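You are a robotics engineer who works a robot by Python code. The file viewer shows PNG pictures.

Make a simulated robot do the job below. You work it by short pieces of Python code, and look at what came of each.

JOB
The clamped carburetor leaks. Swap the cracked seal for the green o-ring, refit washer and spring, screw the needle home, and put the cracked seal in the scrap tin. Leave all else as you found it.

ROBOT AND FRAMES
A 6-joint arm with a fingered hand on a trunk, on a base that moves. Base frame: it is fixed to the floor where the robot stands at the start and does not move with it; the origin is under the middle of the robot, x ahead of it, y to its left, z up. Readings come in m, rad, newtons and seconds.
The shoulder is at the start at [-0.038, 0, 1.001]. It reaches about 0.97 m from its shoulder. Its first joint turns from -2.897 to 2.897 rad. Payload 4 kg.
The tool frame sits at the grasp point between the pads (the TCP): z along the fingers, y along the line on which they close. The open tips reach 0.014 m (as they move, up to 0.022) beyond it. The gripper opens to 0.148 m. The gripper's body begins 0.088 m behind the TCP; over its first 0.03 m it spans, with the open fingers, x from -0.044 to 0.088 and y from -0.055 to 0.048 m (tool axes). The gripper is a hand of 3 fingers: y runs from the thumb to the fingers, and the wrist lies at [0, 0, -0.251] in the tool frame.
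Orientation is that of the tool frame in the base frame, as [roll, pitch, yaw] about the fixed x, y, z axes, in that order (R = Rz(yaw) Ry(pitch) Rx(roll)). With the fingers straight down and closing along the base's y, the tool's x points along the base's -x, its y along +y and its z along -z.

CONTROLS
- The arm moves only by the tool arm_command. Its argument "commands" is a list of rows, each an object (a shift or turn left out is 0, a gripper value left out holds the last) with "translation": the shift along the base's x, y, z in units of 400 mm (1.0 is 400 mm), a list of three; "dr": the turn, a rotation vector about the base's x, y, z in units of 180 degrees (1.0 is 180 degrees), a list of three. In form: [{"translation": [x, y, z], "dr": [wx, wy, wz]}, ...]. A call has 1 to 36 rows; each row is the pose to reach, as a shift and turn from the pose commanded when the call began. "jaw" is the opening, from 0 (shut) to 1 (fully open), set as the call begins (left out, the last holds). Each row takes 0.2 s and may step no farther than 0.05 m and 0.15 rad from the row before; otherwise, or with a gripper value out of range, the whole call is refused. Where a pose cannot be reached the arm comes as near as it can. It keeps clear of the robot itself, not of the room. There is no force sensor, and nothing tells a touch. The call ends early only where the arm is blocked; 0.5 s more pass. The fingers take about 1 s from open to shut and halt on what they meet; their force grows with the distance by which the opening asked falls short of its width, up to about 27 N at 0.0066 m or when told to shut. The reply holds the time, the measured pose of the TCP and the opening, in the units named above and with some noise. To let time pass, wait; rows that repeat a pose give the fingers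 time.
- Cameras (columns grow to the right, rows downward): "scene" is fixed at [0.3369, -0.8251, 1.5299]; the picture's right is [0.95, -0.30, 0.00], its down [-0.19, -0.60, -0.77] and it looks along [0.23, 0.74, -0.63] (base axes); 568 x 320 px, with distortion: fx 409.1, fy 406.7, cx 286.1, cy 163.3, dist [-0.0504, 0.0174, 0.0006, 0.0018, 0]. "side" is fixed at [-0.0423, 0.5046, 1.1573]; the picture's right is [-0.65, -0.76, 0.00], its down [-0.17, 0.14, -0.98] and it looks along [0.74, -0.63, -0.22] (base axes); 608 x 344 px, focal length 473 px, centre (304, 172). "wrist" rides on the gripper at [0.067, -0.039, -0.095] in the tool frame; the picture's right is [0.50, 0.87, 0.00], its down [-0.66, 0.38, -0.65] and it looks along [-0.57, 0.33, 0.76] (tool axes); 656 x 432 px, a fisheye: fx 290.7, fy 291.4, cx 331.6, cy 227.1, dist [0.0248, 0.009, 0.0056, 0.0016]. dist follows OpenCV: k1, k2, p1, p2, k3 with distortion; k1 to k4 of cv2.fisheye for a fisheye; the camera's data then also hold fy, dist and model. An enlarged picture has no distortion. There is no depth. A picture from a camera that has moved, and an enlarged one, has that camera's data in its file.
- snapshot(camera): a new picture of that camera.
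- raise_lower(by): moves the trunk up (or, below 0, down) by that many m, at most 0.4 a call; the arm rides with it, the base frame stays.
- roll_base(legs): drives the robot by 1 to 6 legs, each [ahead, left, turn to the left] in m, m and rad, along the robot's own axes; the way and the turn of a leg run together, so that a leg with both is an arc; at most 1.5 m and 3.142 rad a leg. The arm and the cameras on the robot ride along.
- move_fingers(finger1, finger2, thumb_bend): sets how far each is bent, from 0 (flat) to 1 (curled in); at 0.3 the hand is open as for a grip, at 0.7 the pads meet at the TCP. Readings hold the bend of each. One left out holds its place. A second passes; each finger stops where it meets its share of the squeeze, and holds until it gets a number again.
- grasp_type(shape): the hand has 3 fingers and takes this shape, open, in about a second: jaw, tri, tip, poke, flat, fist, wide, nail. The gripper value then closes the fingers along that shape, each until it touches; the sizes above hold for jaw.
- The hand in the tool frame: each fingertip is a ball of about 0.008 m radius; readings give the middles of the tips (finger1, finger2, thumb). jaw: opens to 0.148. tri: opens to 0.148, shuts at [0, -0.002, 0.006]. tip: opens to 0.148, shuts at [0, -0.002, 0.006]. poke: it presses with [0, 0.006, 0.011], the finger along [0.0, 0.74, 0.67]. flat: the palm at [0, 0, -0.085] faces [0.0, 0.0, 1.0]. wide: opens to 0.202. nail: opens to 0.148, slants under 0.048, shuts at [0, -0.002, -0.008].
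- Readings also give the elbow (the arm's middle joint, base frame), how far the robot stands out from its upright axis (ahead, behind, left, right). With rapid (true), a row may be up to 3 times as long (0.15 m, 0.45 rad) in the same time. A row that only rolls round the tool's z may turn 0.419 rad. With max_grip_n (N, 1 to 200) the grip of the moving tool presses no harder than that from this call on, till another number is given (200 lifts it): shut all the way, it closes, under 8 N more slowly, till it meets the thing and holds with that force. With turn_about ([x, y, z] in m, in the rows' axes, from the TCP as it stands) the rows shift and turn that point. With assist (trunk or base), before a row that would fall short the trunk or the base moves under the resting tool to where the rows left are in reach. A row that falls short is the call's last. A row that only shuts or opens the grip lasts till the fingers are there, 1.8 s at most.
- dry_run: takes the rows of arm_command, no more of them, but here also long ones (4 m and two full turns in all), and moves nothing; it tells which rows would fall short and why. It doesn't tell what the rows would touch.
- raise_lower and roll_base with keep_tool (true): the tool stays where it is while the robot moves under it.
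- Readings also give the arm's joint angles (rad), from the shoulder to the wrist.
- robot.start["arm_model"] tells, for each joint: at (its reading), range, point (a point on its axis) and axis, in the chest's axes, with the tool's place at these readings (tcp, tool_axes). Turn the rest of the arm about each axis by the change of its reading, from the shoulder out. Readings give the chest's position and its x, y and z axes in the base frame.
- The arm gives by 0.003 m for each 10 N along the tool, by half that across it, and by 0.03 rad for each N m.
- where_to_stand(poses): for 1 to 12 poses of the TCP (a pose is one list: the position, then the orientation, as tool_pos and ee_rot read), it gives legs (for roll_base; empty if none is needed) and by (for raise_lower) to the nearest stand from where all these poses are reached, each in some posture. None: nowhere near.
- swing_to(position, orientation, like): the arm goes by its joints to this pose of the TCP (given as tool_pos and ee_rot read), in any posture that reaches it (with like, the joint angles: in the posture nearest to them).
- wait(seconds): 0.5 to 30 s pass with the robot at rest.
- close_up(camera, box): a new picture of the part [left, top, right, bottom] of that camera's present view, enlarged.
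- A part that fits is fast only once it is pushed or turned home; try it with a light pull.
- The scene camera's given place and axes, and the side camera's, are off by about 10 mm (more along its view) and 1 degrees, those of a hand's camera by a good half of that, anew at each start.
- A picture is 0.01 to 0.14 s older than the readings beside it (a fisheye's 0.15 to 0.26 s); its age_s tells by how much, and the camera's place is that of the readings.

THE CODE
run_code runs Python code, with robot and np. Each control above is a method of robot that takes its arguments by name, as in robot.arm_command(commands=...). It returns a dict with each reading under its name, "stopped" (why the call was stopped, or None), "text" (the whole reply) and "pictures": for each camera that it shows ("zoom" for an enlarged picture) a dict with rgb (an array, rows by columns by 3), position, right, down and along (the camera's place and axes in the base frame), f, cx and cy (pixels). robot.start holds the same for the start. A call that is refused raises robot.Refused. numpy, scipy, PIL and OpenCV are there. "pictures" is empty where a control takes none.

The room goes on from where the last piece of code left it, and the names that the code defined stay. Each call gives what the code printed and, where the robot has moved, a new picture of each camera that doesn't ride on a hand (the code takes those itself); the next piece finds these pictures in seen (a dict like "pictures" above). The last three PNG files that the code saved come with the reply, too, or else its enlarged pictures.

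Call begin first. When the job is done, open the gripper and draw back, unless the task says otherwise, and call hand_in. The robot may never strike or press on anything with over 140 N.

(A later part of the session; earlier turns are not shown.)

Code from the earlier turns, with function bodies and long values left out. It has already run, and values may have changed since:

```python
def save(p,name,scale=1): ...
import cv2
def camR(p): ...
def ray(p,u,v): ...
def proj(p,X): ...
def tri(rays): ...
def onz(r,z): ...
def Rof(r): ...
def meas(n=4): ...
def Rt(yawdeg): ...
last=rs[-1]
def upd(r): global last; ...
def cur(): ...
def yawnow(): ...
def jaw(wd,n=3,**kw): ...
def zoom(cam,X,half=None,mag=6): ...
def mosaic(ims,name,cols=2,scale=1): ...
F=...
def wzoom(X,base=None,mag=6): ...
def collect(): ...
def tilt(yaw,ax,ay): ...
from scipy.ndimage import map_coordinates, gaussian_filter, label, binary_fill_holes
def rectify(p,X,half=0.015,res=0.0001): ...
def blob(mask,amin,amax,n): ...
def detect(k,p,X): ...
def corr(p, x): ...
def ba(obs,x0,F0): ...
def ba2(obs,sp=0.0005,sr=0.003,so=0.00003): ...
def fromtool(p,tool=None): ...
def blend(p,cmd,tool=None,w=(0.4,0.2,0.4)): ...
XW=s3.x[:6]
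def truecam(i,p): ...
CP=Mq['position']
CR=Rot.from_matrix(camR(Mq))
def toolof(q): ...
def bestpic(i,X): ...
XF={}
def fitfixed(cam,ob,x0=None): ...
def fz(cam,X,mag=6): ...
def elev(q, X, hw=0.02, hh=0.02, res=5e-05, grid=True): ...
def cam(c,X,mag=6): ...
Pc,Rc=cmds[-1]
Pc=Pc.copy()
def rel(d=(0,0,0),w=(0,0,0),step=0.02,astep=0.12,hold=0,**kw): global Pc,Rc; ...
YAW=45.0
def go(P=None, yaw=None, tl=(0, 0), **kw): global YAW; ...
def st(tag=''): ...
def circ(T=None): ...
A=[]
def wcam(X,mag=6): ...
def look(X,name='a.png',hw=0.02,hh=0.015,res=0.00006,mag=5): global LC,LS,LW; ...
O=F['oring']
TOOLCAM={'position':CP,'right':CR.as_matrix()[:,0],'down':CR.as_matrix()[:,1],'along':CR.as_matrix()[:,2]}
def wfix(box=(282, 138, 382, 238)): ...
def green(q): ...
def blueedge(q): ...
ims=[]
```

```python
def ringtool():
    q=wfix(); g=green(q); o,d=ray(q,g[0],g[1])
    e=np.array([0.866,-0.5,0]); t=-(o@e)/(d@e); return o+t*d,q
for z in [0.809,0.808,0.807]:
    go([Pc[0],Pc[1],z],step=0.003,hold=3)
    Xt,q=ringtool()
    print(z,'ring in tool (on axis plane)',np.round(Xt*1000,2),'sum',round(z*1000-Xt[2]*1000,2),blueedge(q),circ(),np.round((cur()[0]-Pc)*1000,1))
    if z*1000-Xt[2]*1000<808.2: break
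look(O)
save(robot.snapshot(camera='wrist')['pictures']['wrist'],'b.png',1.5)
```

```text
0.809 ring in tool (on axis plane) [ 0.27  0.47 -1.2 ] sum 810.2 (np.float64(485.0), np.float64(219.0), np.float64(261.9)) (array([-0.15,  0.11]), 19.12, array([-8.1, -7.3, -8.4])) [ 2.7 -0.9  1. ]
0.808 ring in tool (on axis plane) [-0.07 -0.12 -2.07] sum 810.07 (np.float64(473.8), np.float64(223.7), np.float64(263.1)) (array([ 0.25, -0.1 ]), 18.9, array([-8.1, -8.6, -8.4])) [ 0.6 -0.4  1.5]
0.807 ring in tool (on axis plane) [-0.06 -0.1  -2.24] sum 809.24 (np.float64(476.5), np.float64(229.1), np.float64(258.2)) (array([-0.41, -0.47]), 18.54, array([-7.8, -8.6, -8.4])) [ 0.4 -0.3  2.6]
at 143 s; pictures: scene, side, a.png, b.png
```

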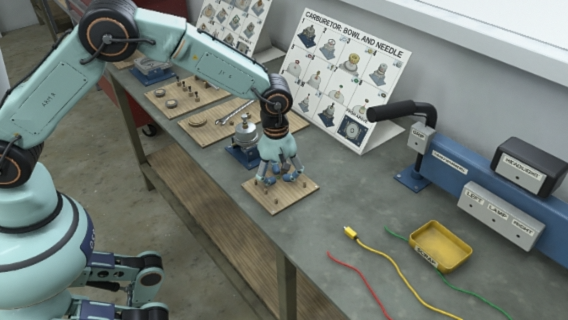

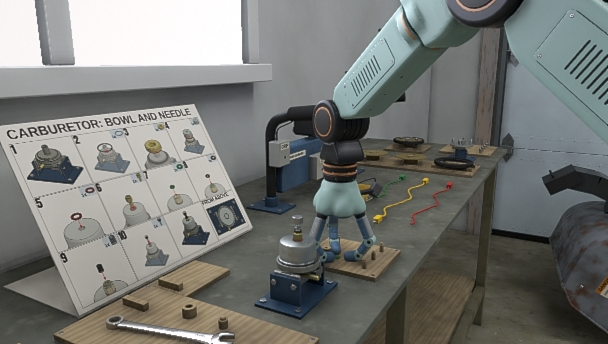

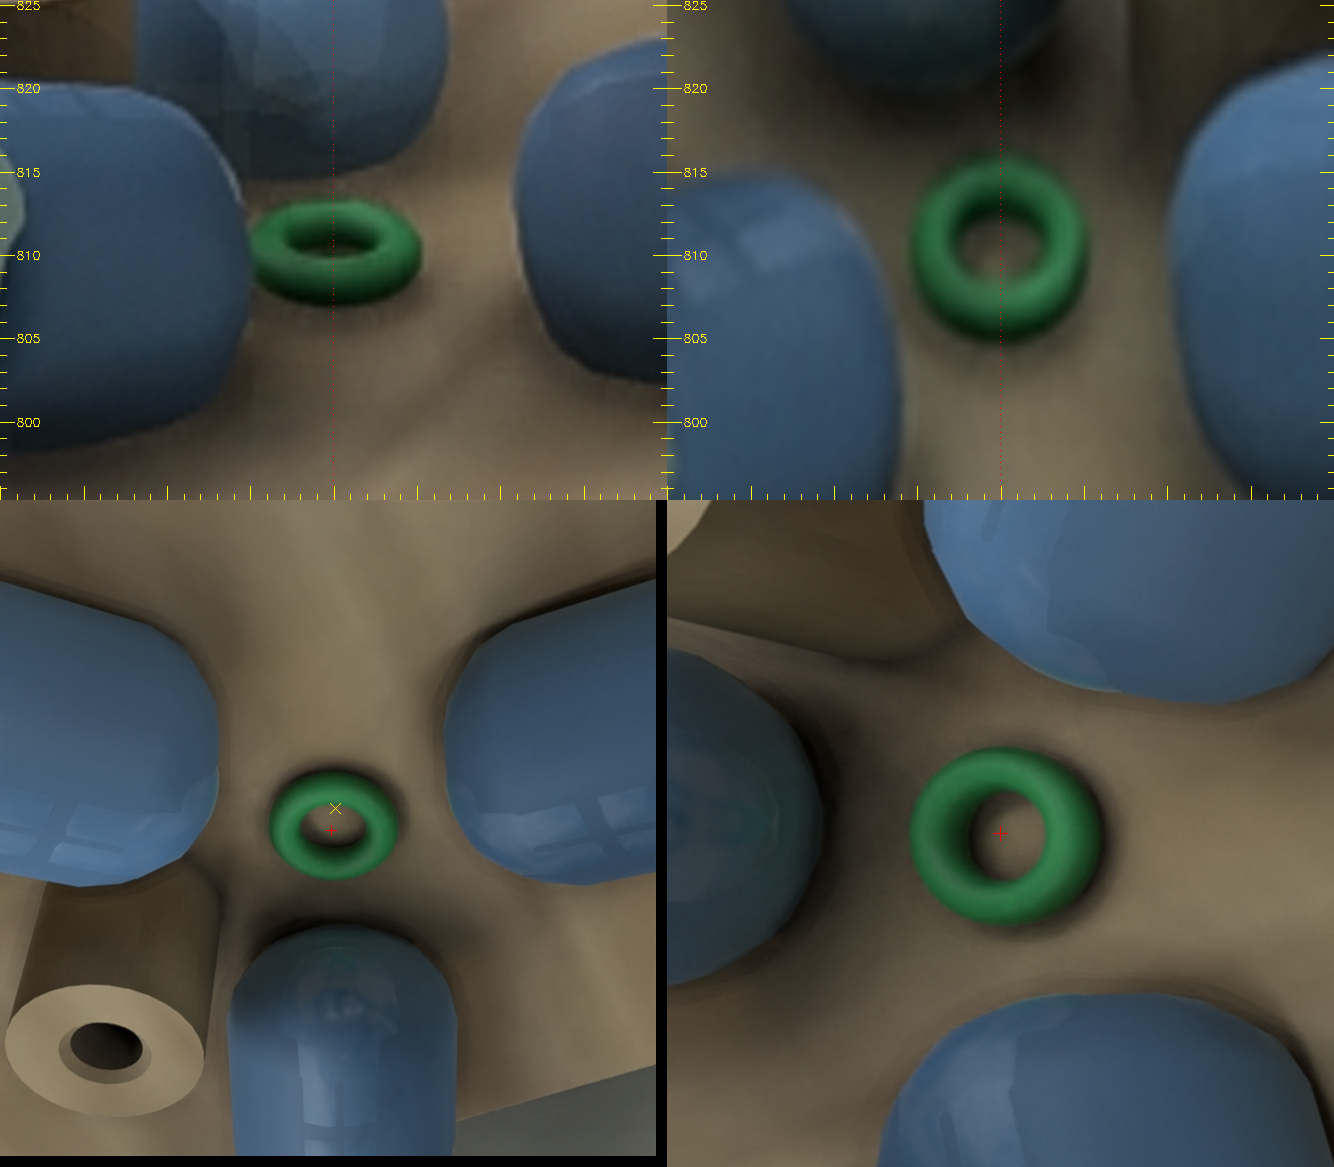

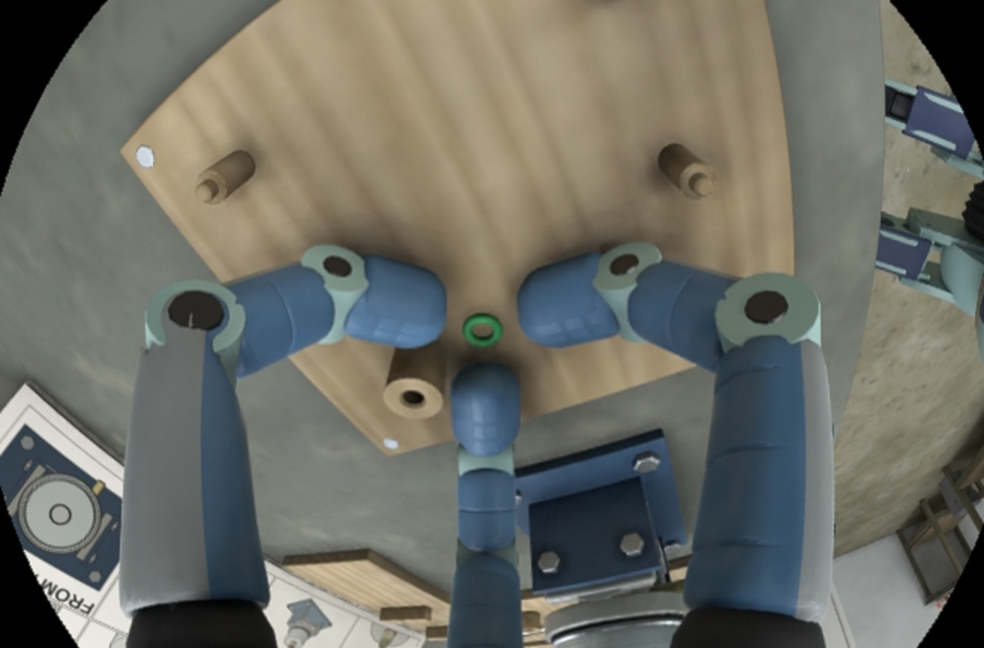

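```python
go([Pc[0],Pc[1],0.8083],step=0.003,hold=2)
jaw(0.0,10,max_grip_n=4); st(); print(circ())
look(O)
```

```text
t 145.7 cmd [541.5 -64.7 808.3] yaw 56.7 meas-cmd [ 0.5 -1.2  1. ] [ 2.2 -2.1 -0. ] w 0.0056 tips [[9.1, 5.0, -8.1], [-8.2, 4.8, -8.1], [0.3, -9.7, -8.1]] j7 -2.695
(array([0.5 , 0.16]), 9.86, array([-8.1, -8.1, -8.1]))
at 146 s; pictures: scene, side, a.png
```

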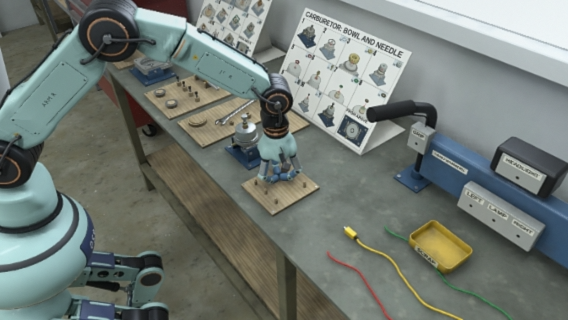

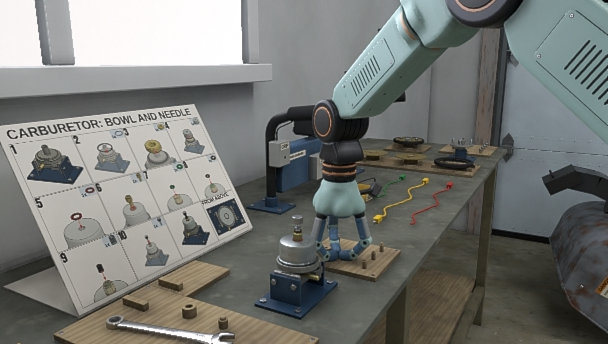

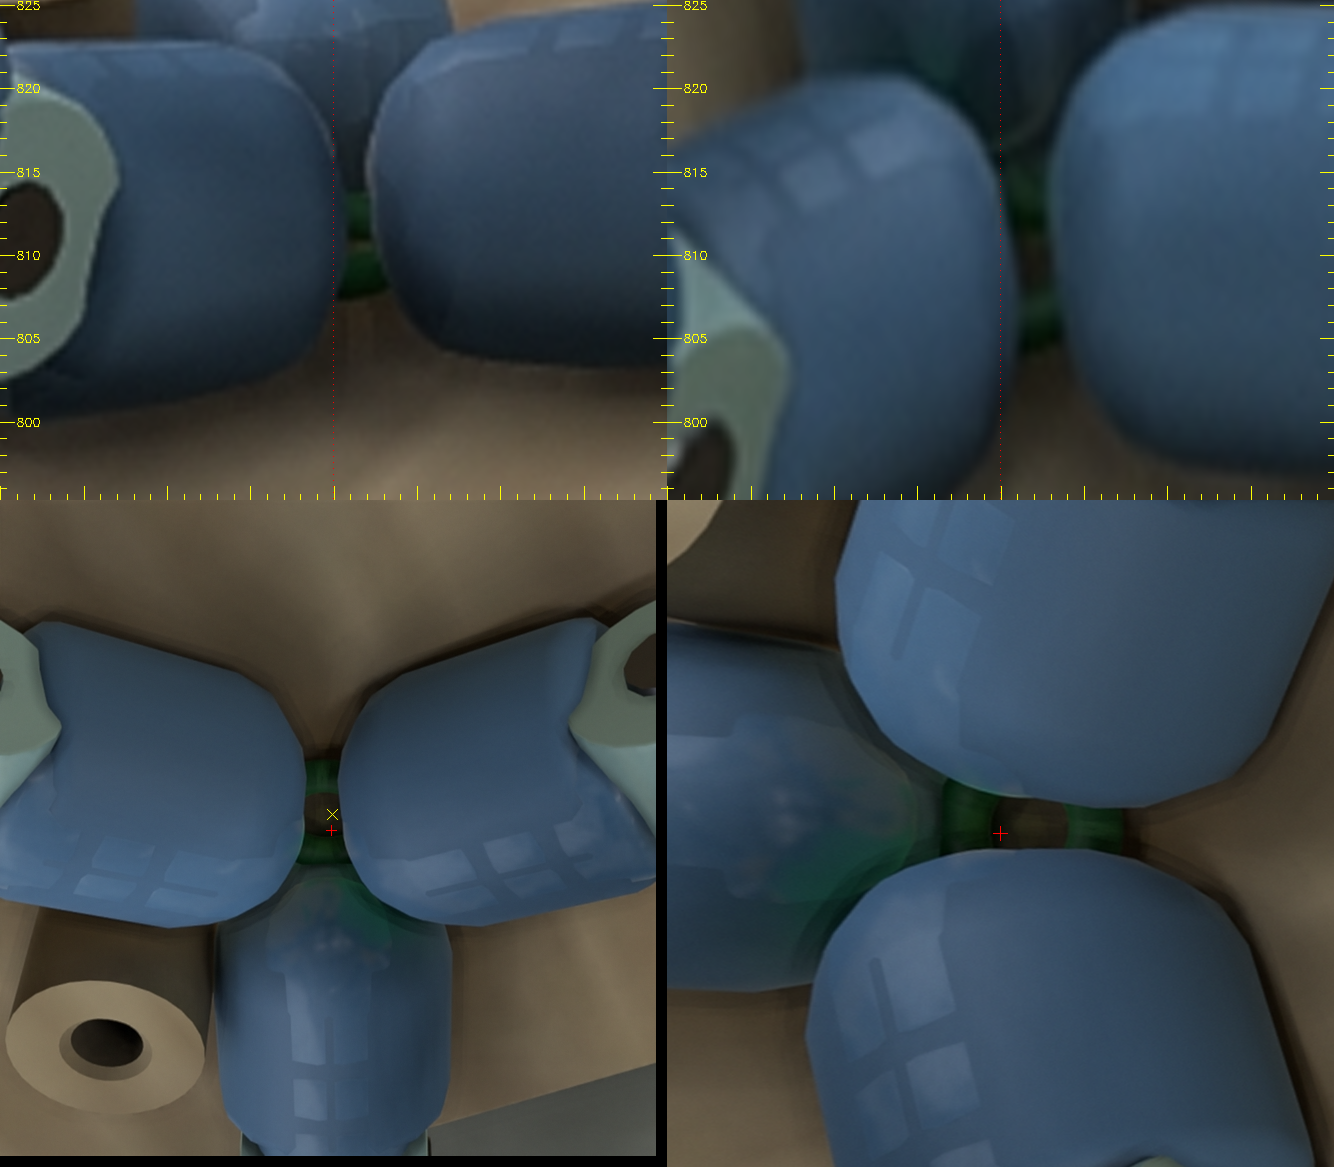

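```python
go([Pc[0],Pc[1],0.8143],step=0.002,hold=2); st(); print(circ())
look(Pc+[0,0,0.002])
```

```text
t 146.8 cmd [541.5 -64.7 814.3] yaw 56.7 meas-cmd [ 1.8 -0.5 -0.6] [ 2.2 -2.1 -0. ] w 0.0056 tips [[9.1, 5.0, -8.1], [-7.9, 5.1, -9.4], [-0.2, -11.6, -8.8]] j7 -2.695
(array([ 0.56, -1.12]), 10.51, array([-8.1, -9.4, -8.8]))
at 147 s; pictures: scene, side, a.png
```

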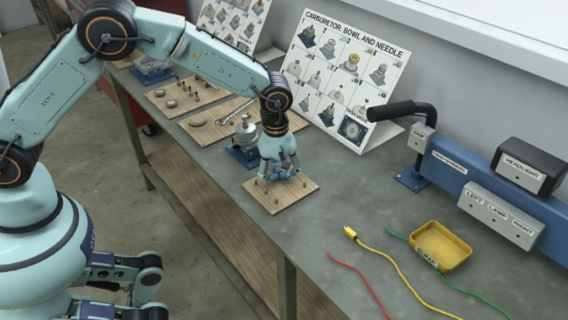

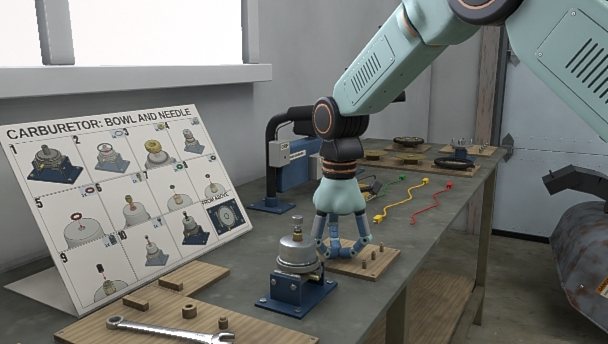

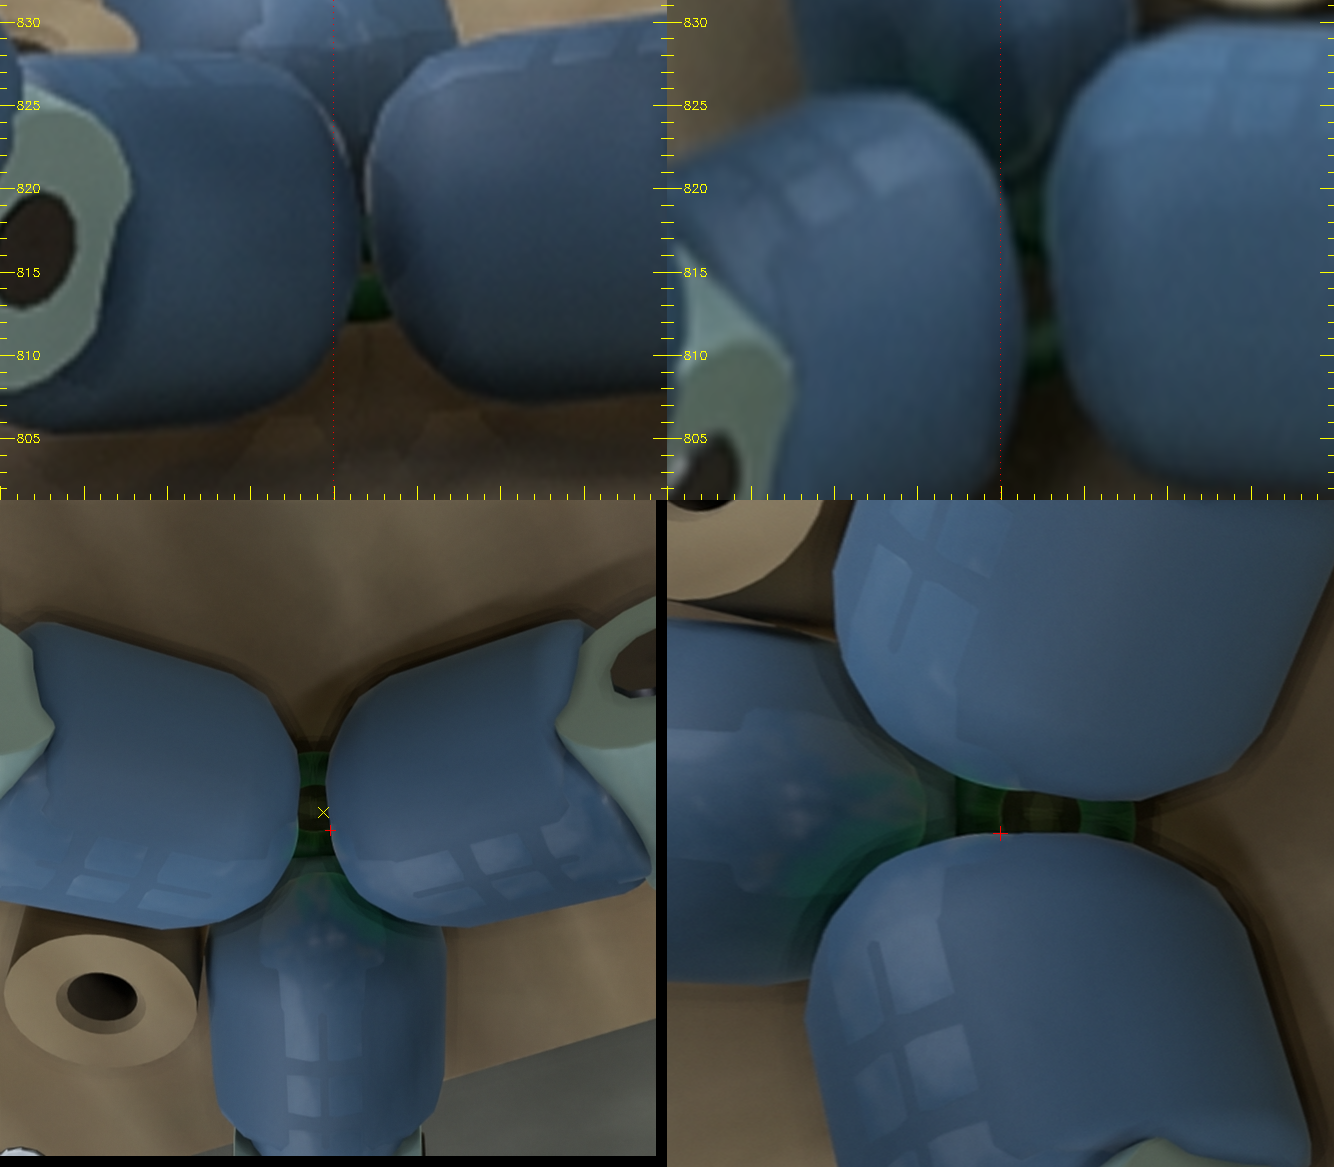

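```python
go([Pc[0],Pc[1],0.845],step=0.008)
A_=F['pegA']
for c in ['side','scene']:
    p=corr(robot.start['pictures'][c],XF[c])['position']
    print(c,p,{k:round(float(np.degrees(np.arctan2(*(p-F[k])[1::-1]))),1) for k in ['knob','holder','pegA','peg1','peg2','peg3']})
go([A_[0],A_[1],0.838],44,step=0.01,hold=2); st()
def gray(q): return cv2.cvtColor(q['rgb'],cv2.COLOR_RGB2GRAY).astype(np.float32)
def shift(q0,q1,X,hw=60,hh=40):
    u,v=np.round(proj(q0,X)[0]).astype(int); T=gray(q0)[v-hh:v+hh,u-hw:u+hw]
    r=cv2.matchTemplate(gray(q1),T,cv2.TM_CCOEFF_NORMED); _,m,_,(x,y)=cv2.minMaxLoc(r)
    dx=(r[y,x-1]-r[y,x+1])/(2*(r[y,x-1]-2*r[y,x]+r[y,x+1])); dy=(r[y-1,x]-r[y+1,x])/(2*(r[y-1,x]-2*r[y,x]+r[y+1,x]))
    u0,v0=proj(q0,X)[0]
    return (u0+x+dx-(u-hw),v0+y+dy-(v-hh)),m
X0=Pc+[0,0,0.125]; P0=Pc.copy()
ref={c:cam(c,X0) for c in ['side','scene']}
mosaic(list(ref.values()),'a.png')
def track():
    rs=[]
    for c in ref:
        q=cam(c,X0); uv,m=shift(ref[c],q,X0,110,70); rs.append(ray(q,*uv))
    X,e=tri(rs); return X-X0,e[0]
for d in [(0,0,0),(0,0,0),(0.2,0,0),(0.2,0,0),(0.2,0,0),(0,0.3,0),(0,0.3,0),(0,0,0.3),(0,0,0.5),(0,0,0.5),(0,0,0.5),(0,0,0.5),(0,0,1),(0,0,1),(0,0,-1),(0,0,-1),(0,0,-2),(-0.6,-0.6,0),(0,0,0)]:
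    rel(np.array(d)/1000,hold=2); D,e=track(); print(d,'err',np.round((D-(Pc-P0))*1000,2),round(e*1000,2),last['joint angles'])
```

```text
side [-0.028   0.4979  1.1554] {'knob': 140.5, 'holder': 136.8, 'pegA': 135.3, 'peg1': 131.9, 'peg2': 130.7, 'peg3': 129.7}
scene [ 0.3369 -0.8142  1.5282] {'knob': -100.0, 'holder': -106.4, 'pegA': -110.3, 'peg1': -100.9, 'peg2': -102.7, 'peg3': -104.6}
 t 150.2 cmd [ 594.5 -117.8  838. ] yaw 44 meas-cmd [-0.7  0.1 -0.2] [-2.6 -1.1  4.6] w 0.0049 tips [[9.1, 5.0, -8.1], [-7.9, 5.0, -8.3], [0.4, -10.4, -8.1]] j7 -2.548
(0, 0, 0) err [-0.02  0.11 -0.02] 0.02 [0.192, 0.702, 0.0, 1.129, 0.038, 1.117, -2.548]
(0, 0, 0) err [-0.03  0.11 -0.03] 0.02 [0.192, 0.702, 0.0, 1.129, 0.038, 1.117, -2.548]
(0.2, 0, 0) err [ 0.59 -0.29 -0.09] 0.12 [0.192, 0.705, 0.0, 1.122, 0.038, 1.121, -2.548]
(0.2, 0, 0) err [ 0.4  -0.27 -0.07] 0.13 [0.192, 0.703, 0.0, 1.122, 0.038, 1.121, -2.548]
(0.2, 0, 0) err [ 0.2  -0.28 -0.08] 0.13 [0.192, 0.703, 0.0, 1.122, 0.038, 1.121, -2.548]
(0, 0.3, 0) err [ 0.2  -0.57 -0.07] 0.13 [0.192, 0.703, 0.0, 1.122, 0.038, 1.121, -2.548]
(0, 0.3, 0) err [ 0.57  0.27 -0.12] 0.06 [0.19, 0.705, 0.0, 1.122, 0.038, 1.121, -2.546]
(0, 0, 0.3) err [ 0.56  0.25 -0.42] 0.05 [0.19, 0.705, 0.0, 1.122, 0.038, 1.121, -2.546]
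(0, 0, 0.5) err [ 0.56  0.25 -0.92] 0.06 [0.19, 0.705, 0.0, 1.122, 0.038, 1.121, -2.546]
(0, 0, 0.5) err [ 0.59  0.24 -0.29] 0.0 [0.19, 0.703, 0.0, 1.121, 0.038, 1.122, -2.546]
(0, 0, 0.5) err [0.6  0.22 0.25] 0.01 [0.19, 0.702, 0.0, 1.121, 0.038, 1.124, -2.546]
(0, 0, 0.5) err [ 0.59  0.24 -0.28] 0.01 [0.19, 0.702, 0.0, 1.121, 0.038, 1.124, -2.546]
(0, 0, 1) err [ 0.63  0.26 -0.2 ] 0.02 [0.19, 0.702, 0.0, 1.119, 0.038, 1.126, -2.546]
(0, 0, 1) err [0.54 0.33 0.37] 0.03 [0.192, 0.7, 0.0, 1.119, 0.038, 1.129, -2.546]
(0, 0, -1) err [0.92 1.28 0.35] 0.04 [0.19, 0.702, 0.0, 1.119, 0.037, 1.127, -2.545]
(0, 0, -1) err [0.58 0.19 0.24] 0.04 [0.192, 0.702, 0.0, 1.119, 0.038, 1.126, -2.546]
(0, 0, -2) err [0.65 0.19 0.74] 0.02 [0.19, 0.703, 0.0, 1.121, 0.038, 1.122, -2.546]
(-0.6, -0.6, 0) err [ 0.89 -0.39  0.71] 0.04 [0.192, 0.703, 0.0, 1.122, 0.038, 1.122, -2.548]
(0, 0, 0) err [ 0.91 -0.32  0.77] 0.05 [0.192, 0.703, 0.0, 1.122, 0.038, 1.122, -2.548]
at 164 s; pictures: scene, side, a.png
```

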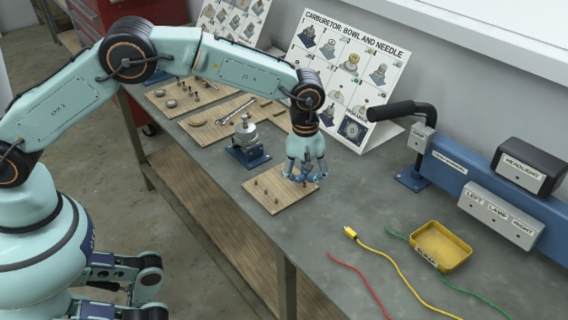

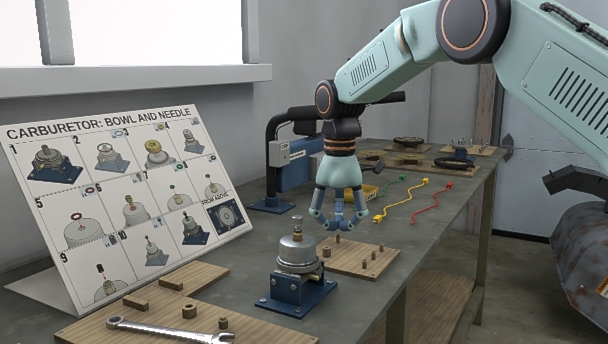

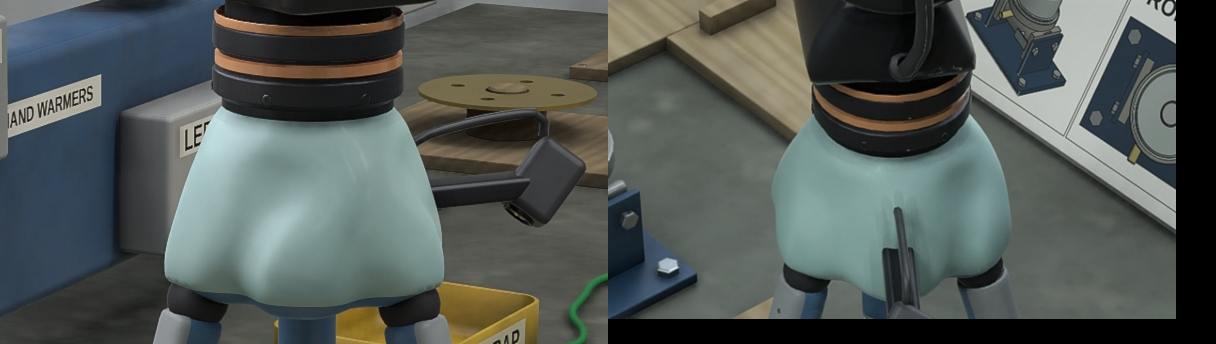

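```python
go([A_[0],A_[1],0.8285],42.5,step=0.004,hold=2); st()
look(np.array([A_[0],A_[1],0.828]),hw=0.02,hh=0.015)
```

```text
t 164.7 cmd [ 594.5 -117.8  828.5] yaw 42.5 meas-cmd [-0.3 -0.5  0.4] [-2.5  0.4  5.8] w 0.0049 tips [[8.3, 3.8, -8.4], [-9.4, 4.0, -8.0], [0.4, -10.4, -8.1]] j7 -2.524
at 165 s; pictures: scene, side, a.png
```

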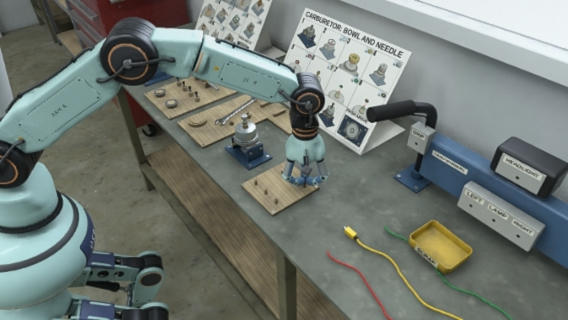

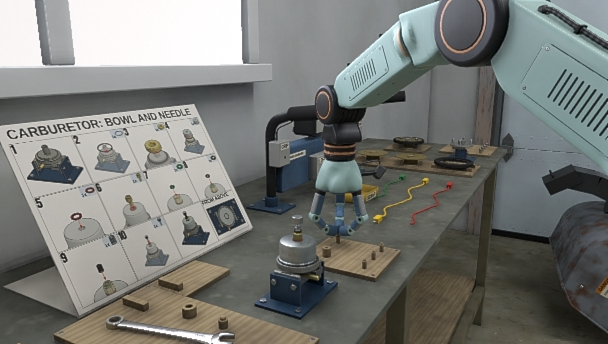

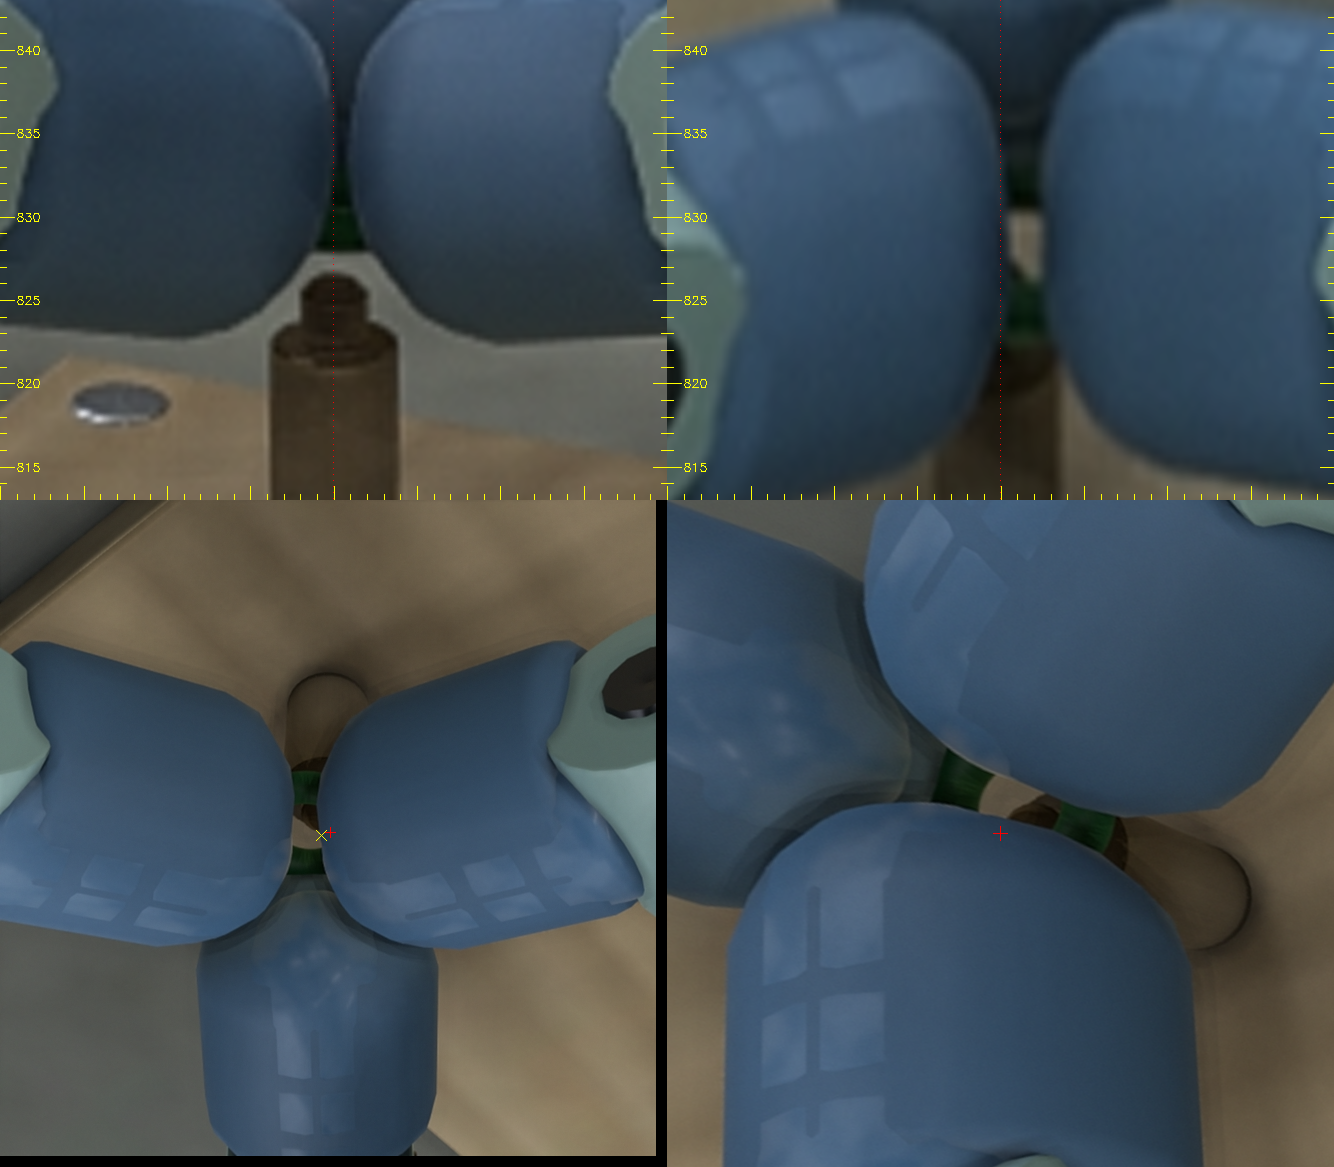

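```python
def slit(q,X,z0,z1,res=0.00005,hw=0.008):
    zc=(z0+z1)/2; im=elev(q,[X[0],X[1],zc],hw,(z1-z0)/2,res,grid=False).astype(float)
    f=gaussian_filter(im,(2,1,0)); s=np.minimum(f[...,2]/(f[...,0]+2)-1.22,f[...,2]/(f[...,1]+2)-0.98)
    n=s.shape[1]; mids=[];wid=[]
    for r in range(s.shape[0]):
        m=s[r]<0
        idx=np.nonzero(m)[0]
        if len(idx)<4 or idx[0]<3 or idx[-1]>n-4: continue
        if m[idx[0]:idx[-1]].mean()<0.8: continue
        mids.append((idx[0]+idx[-1])/2); wid.append(idx[-1]-idx[0])
    if len(mids)<5: return None
    mids=np.array(mids);wid=np.array(wid); k=wid<=np.percentile(wid,80)
    return (np.median(mids[k])-n/2)*res,np.std(mids[k])*res,np.median(wid[k])*res
def rtvec(q,X):
    d=np.array(X)-q['position']; d[2]=0; d/=np.linalg.norm(d); return np.array([d[1],-d[0]]),d[:2]
def heldxy(X,zr,verbose=True):
    # X: target axis, zr: height of the held ring's middle. Gives the offset (m) of the pinch's middle from X
    A=[];b=[];info=[]
    for c,az,zz in [('side',YAW+90,(-0.0045,-0.0005)),('scene',YAW-150,(-0.008,-0.001))]:
        q=cam(c,[X[0],X[1],zr]); s=slit(q,X,zr+zz[0],zr+zz[1]); rt,d=rtvec(q,X)
        if s is None: print('no slit',c); return None
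        e=np.array([np.cos(np.radians(az)),np.sin(np.radians(az))])
        A.append(rt); b.append(s[0]-0.006*e@rt); info.append(np.round(np.array(s)*1000,2))
    off=np.linalg.solve(np.array(A),np.array(b))
    if verbose: print('slits',info,'offset',np.round(off*1000,2))
    return off
off=heldxy(A_,0.830)
go(Pc+[-off[0]-0.0002,-off[1]+0.0002,-0.003],step=0.003,hold=2)
off=heldxy(A_,0.827); st()
look(np.array([A_[0],A_[1],0.826]))
```

```text
slits [array([0.4 , 0.04, 4.25]), array([1.45, 0.03, 2.2 ])] offset [ 0.64 -1.61]
slits [array([-0.62,  0.03,  2.4 ]), array([0.23, 0.03, 2.05])] offset [0.07 0.39]
 t 165.6 cmd [ 593.7 -116.   825.5] yaw 42.5 meas-cmd [-0.3 -0.6 -0.1] [-2.5  0.4  5.8] w 0.0049 tips [[9.4, 5.6, -7.6], [-8.5, 5.4, -8.5], [0.4, -10.4, -8.1]] j7 -2.52
at 166 s; pictures: scene, side, a.png
```

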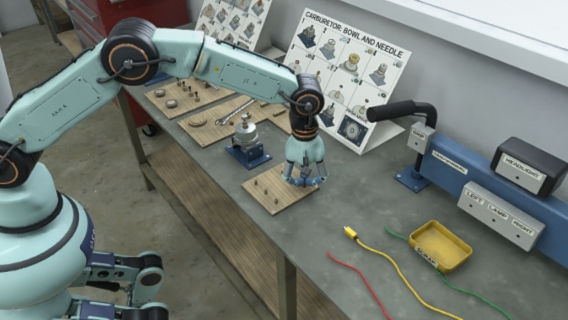

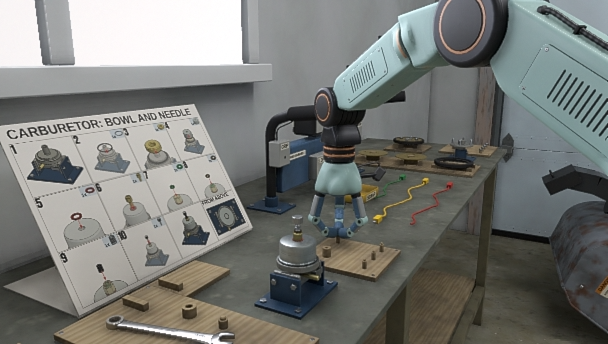

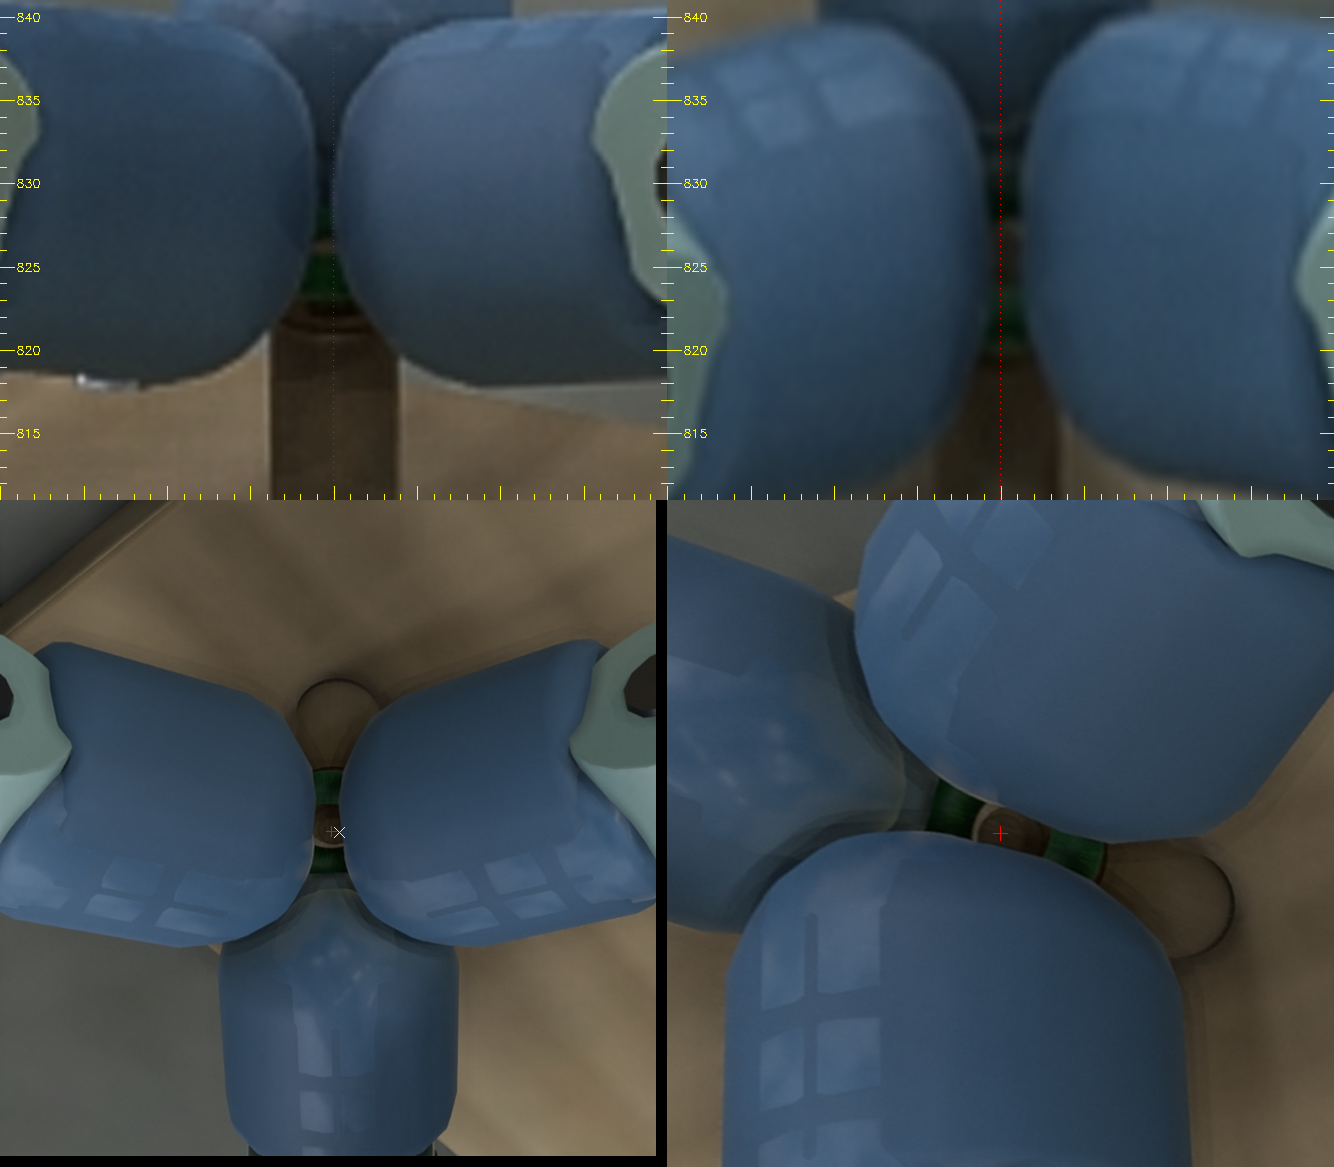

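```python
go(Pc+[0,0,-0.0022],step=0.001,hold=2)
off=heldxy(A_,0.824); st()
look(np.array([A_[0],A_[1],0.824]),'b.png')
jaw(0.02,6); st()
look(np.array([A_[0],A_[1],0.824]))
```

```text
slits [array([-0.33,  0.05,  3.48]), array([-0.7 ,  0.04,  2.05])] offset [-0.76  0.8 ]
 t 166.7 cmd [ 593.7 -116.   823.3] yaw 42.5 meas-cmd [ 1.  -0.7  0.4] [-2.5  0.4  5.8] w 0.0049 tips [[9.4, 5.6, -7.6], [-8.8, 3.9, -7.4], [0.4, -10.4, -8.1]] j7 -2.52
 t 168.7 cmd [ 593.7 -116.   823.3] yaw 42.5 meas-cmd [ 0.9 -0.7  0.1] [-2.5  0.4  5.8] w 0.0198 tips [[16.6, 9.1, -8.2], [-14.3, 9.3, -8.5], [0.1, -18.5, -8.1]] j7 -2.52
at 169 s; pictures: scene, side, b.png, a.png
```

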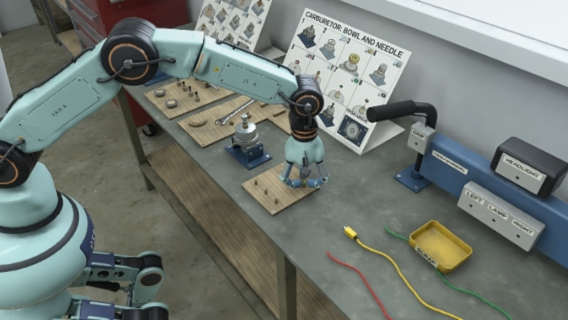

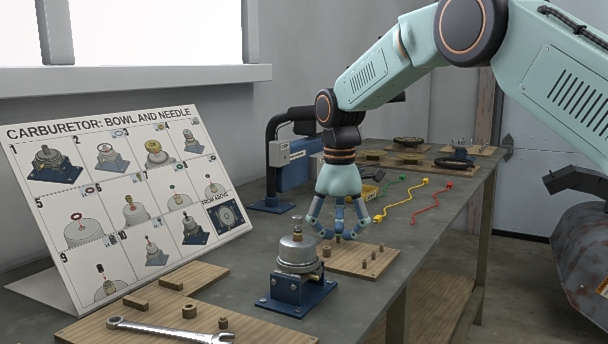

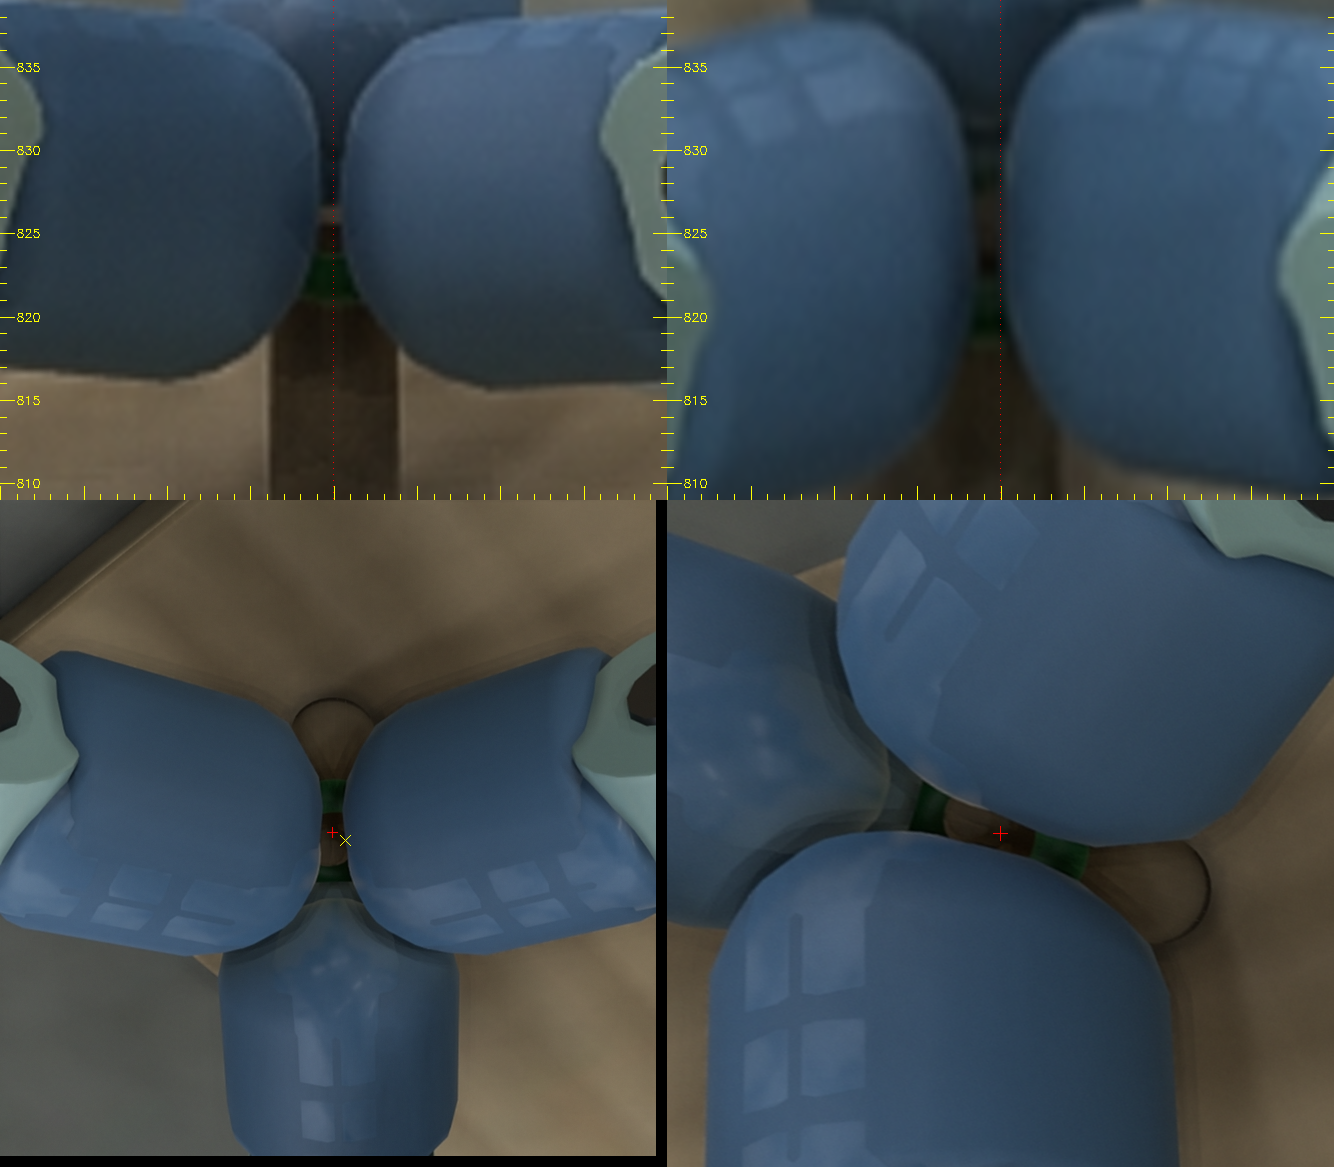

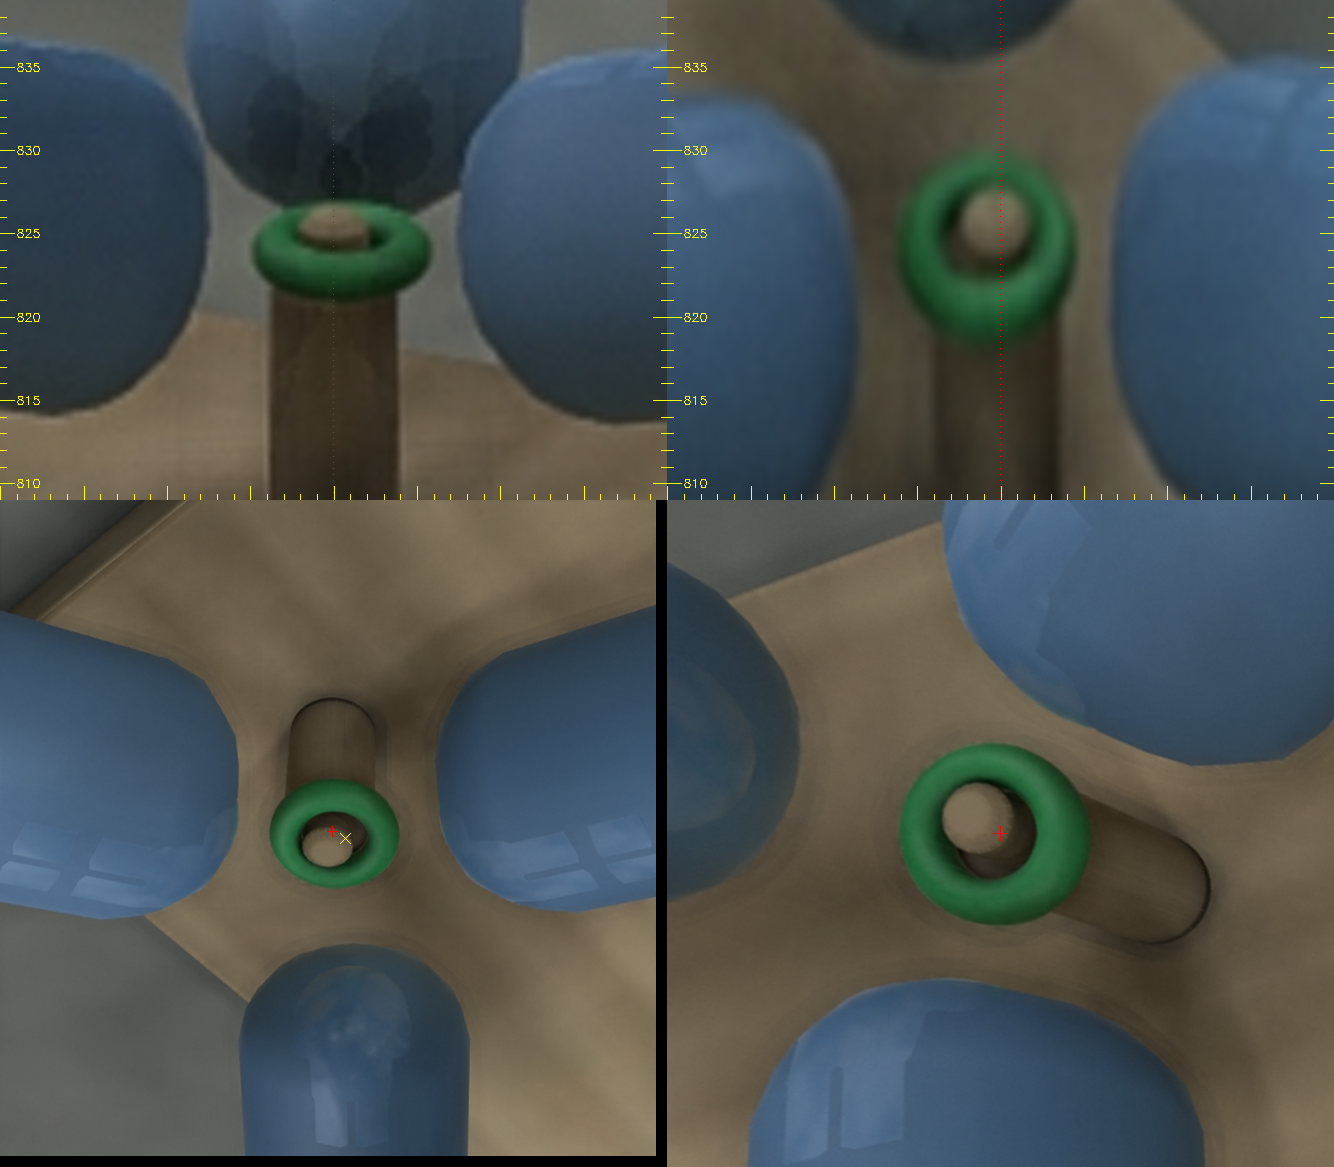

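```python
go(Pc+[0,0,0.02],step=0.005)
go([0.56,-0.09,0.98],42.5)
upd(robot.grasp_type(shape='tri')); jaw(0.034,5,max_grip_n=27)
KX=np.array([0.4932,0.0683,0.9293])
go([KX[0],KX[1],0.98],-70)
go([KX[0],KX[1],0.98],-190)
go([KX[0],KX[1],0.9305],step=0.008,hold=2); st()
look(KX+[0,0,-0.008],'b.png',hw=0.02,hh=0.02,res=0.00007)
jaw(0.0,8,max_grip_n=20); st(); print(circ())
look(KX+[0,0,-0.008],'a.png',hw=0.02,hh=0.02,res=0.00007)
```

```text
t 185.6 cmd [493.2  68.3 930.5] yaw -190 meas-cmd [ 1.4  1.  -0.3] [-2.6  0.4  1.5] w 0.0333 tips [[20.6, 11.7, 5.6], [-20.4, 12.3, 5.3], [-0.3, -25.4, 6.0]] j7 1.901
 t 188.2 cmd [493.2  68.3 930.5] yaw -190 meas-cmd [ 1.5  0.8 -0.6] [-2.6  0.4  1.5] w 0.0116 tips [[10.7, 6.5, 6.7], [-12.1, 6.8, 6.3], [-0.1, -12.5, 5.6]] j7 1.901
(array([-0.78,  0.46]), 12.97, array([6.7, 6.3, 5.6]))
at 188 s; pictures: scene, side, b.png, a.png
```

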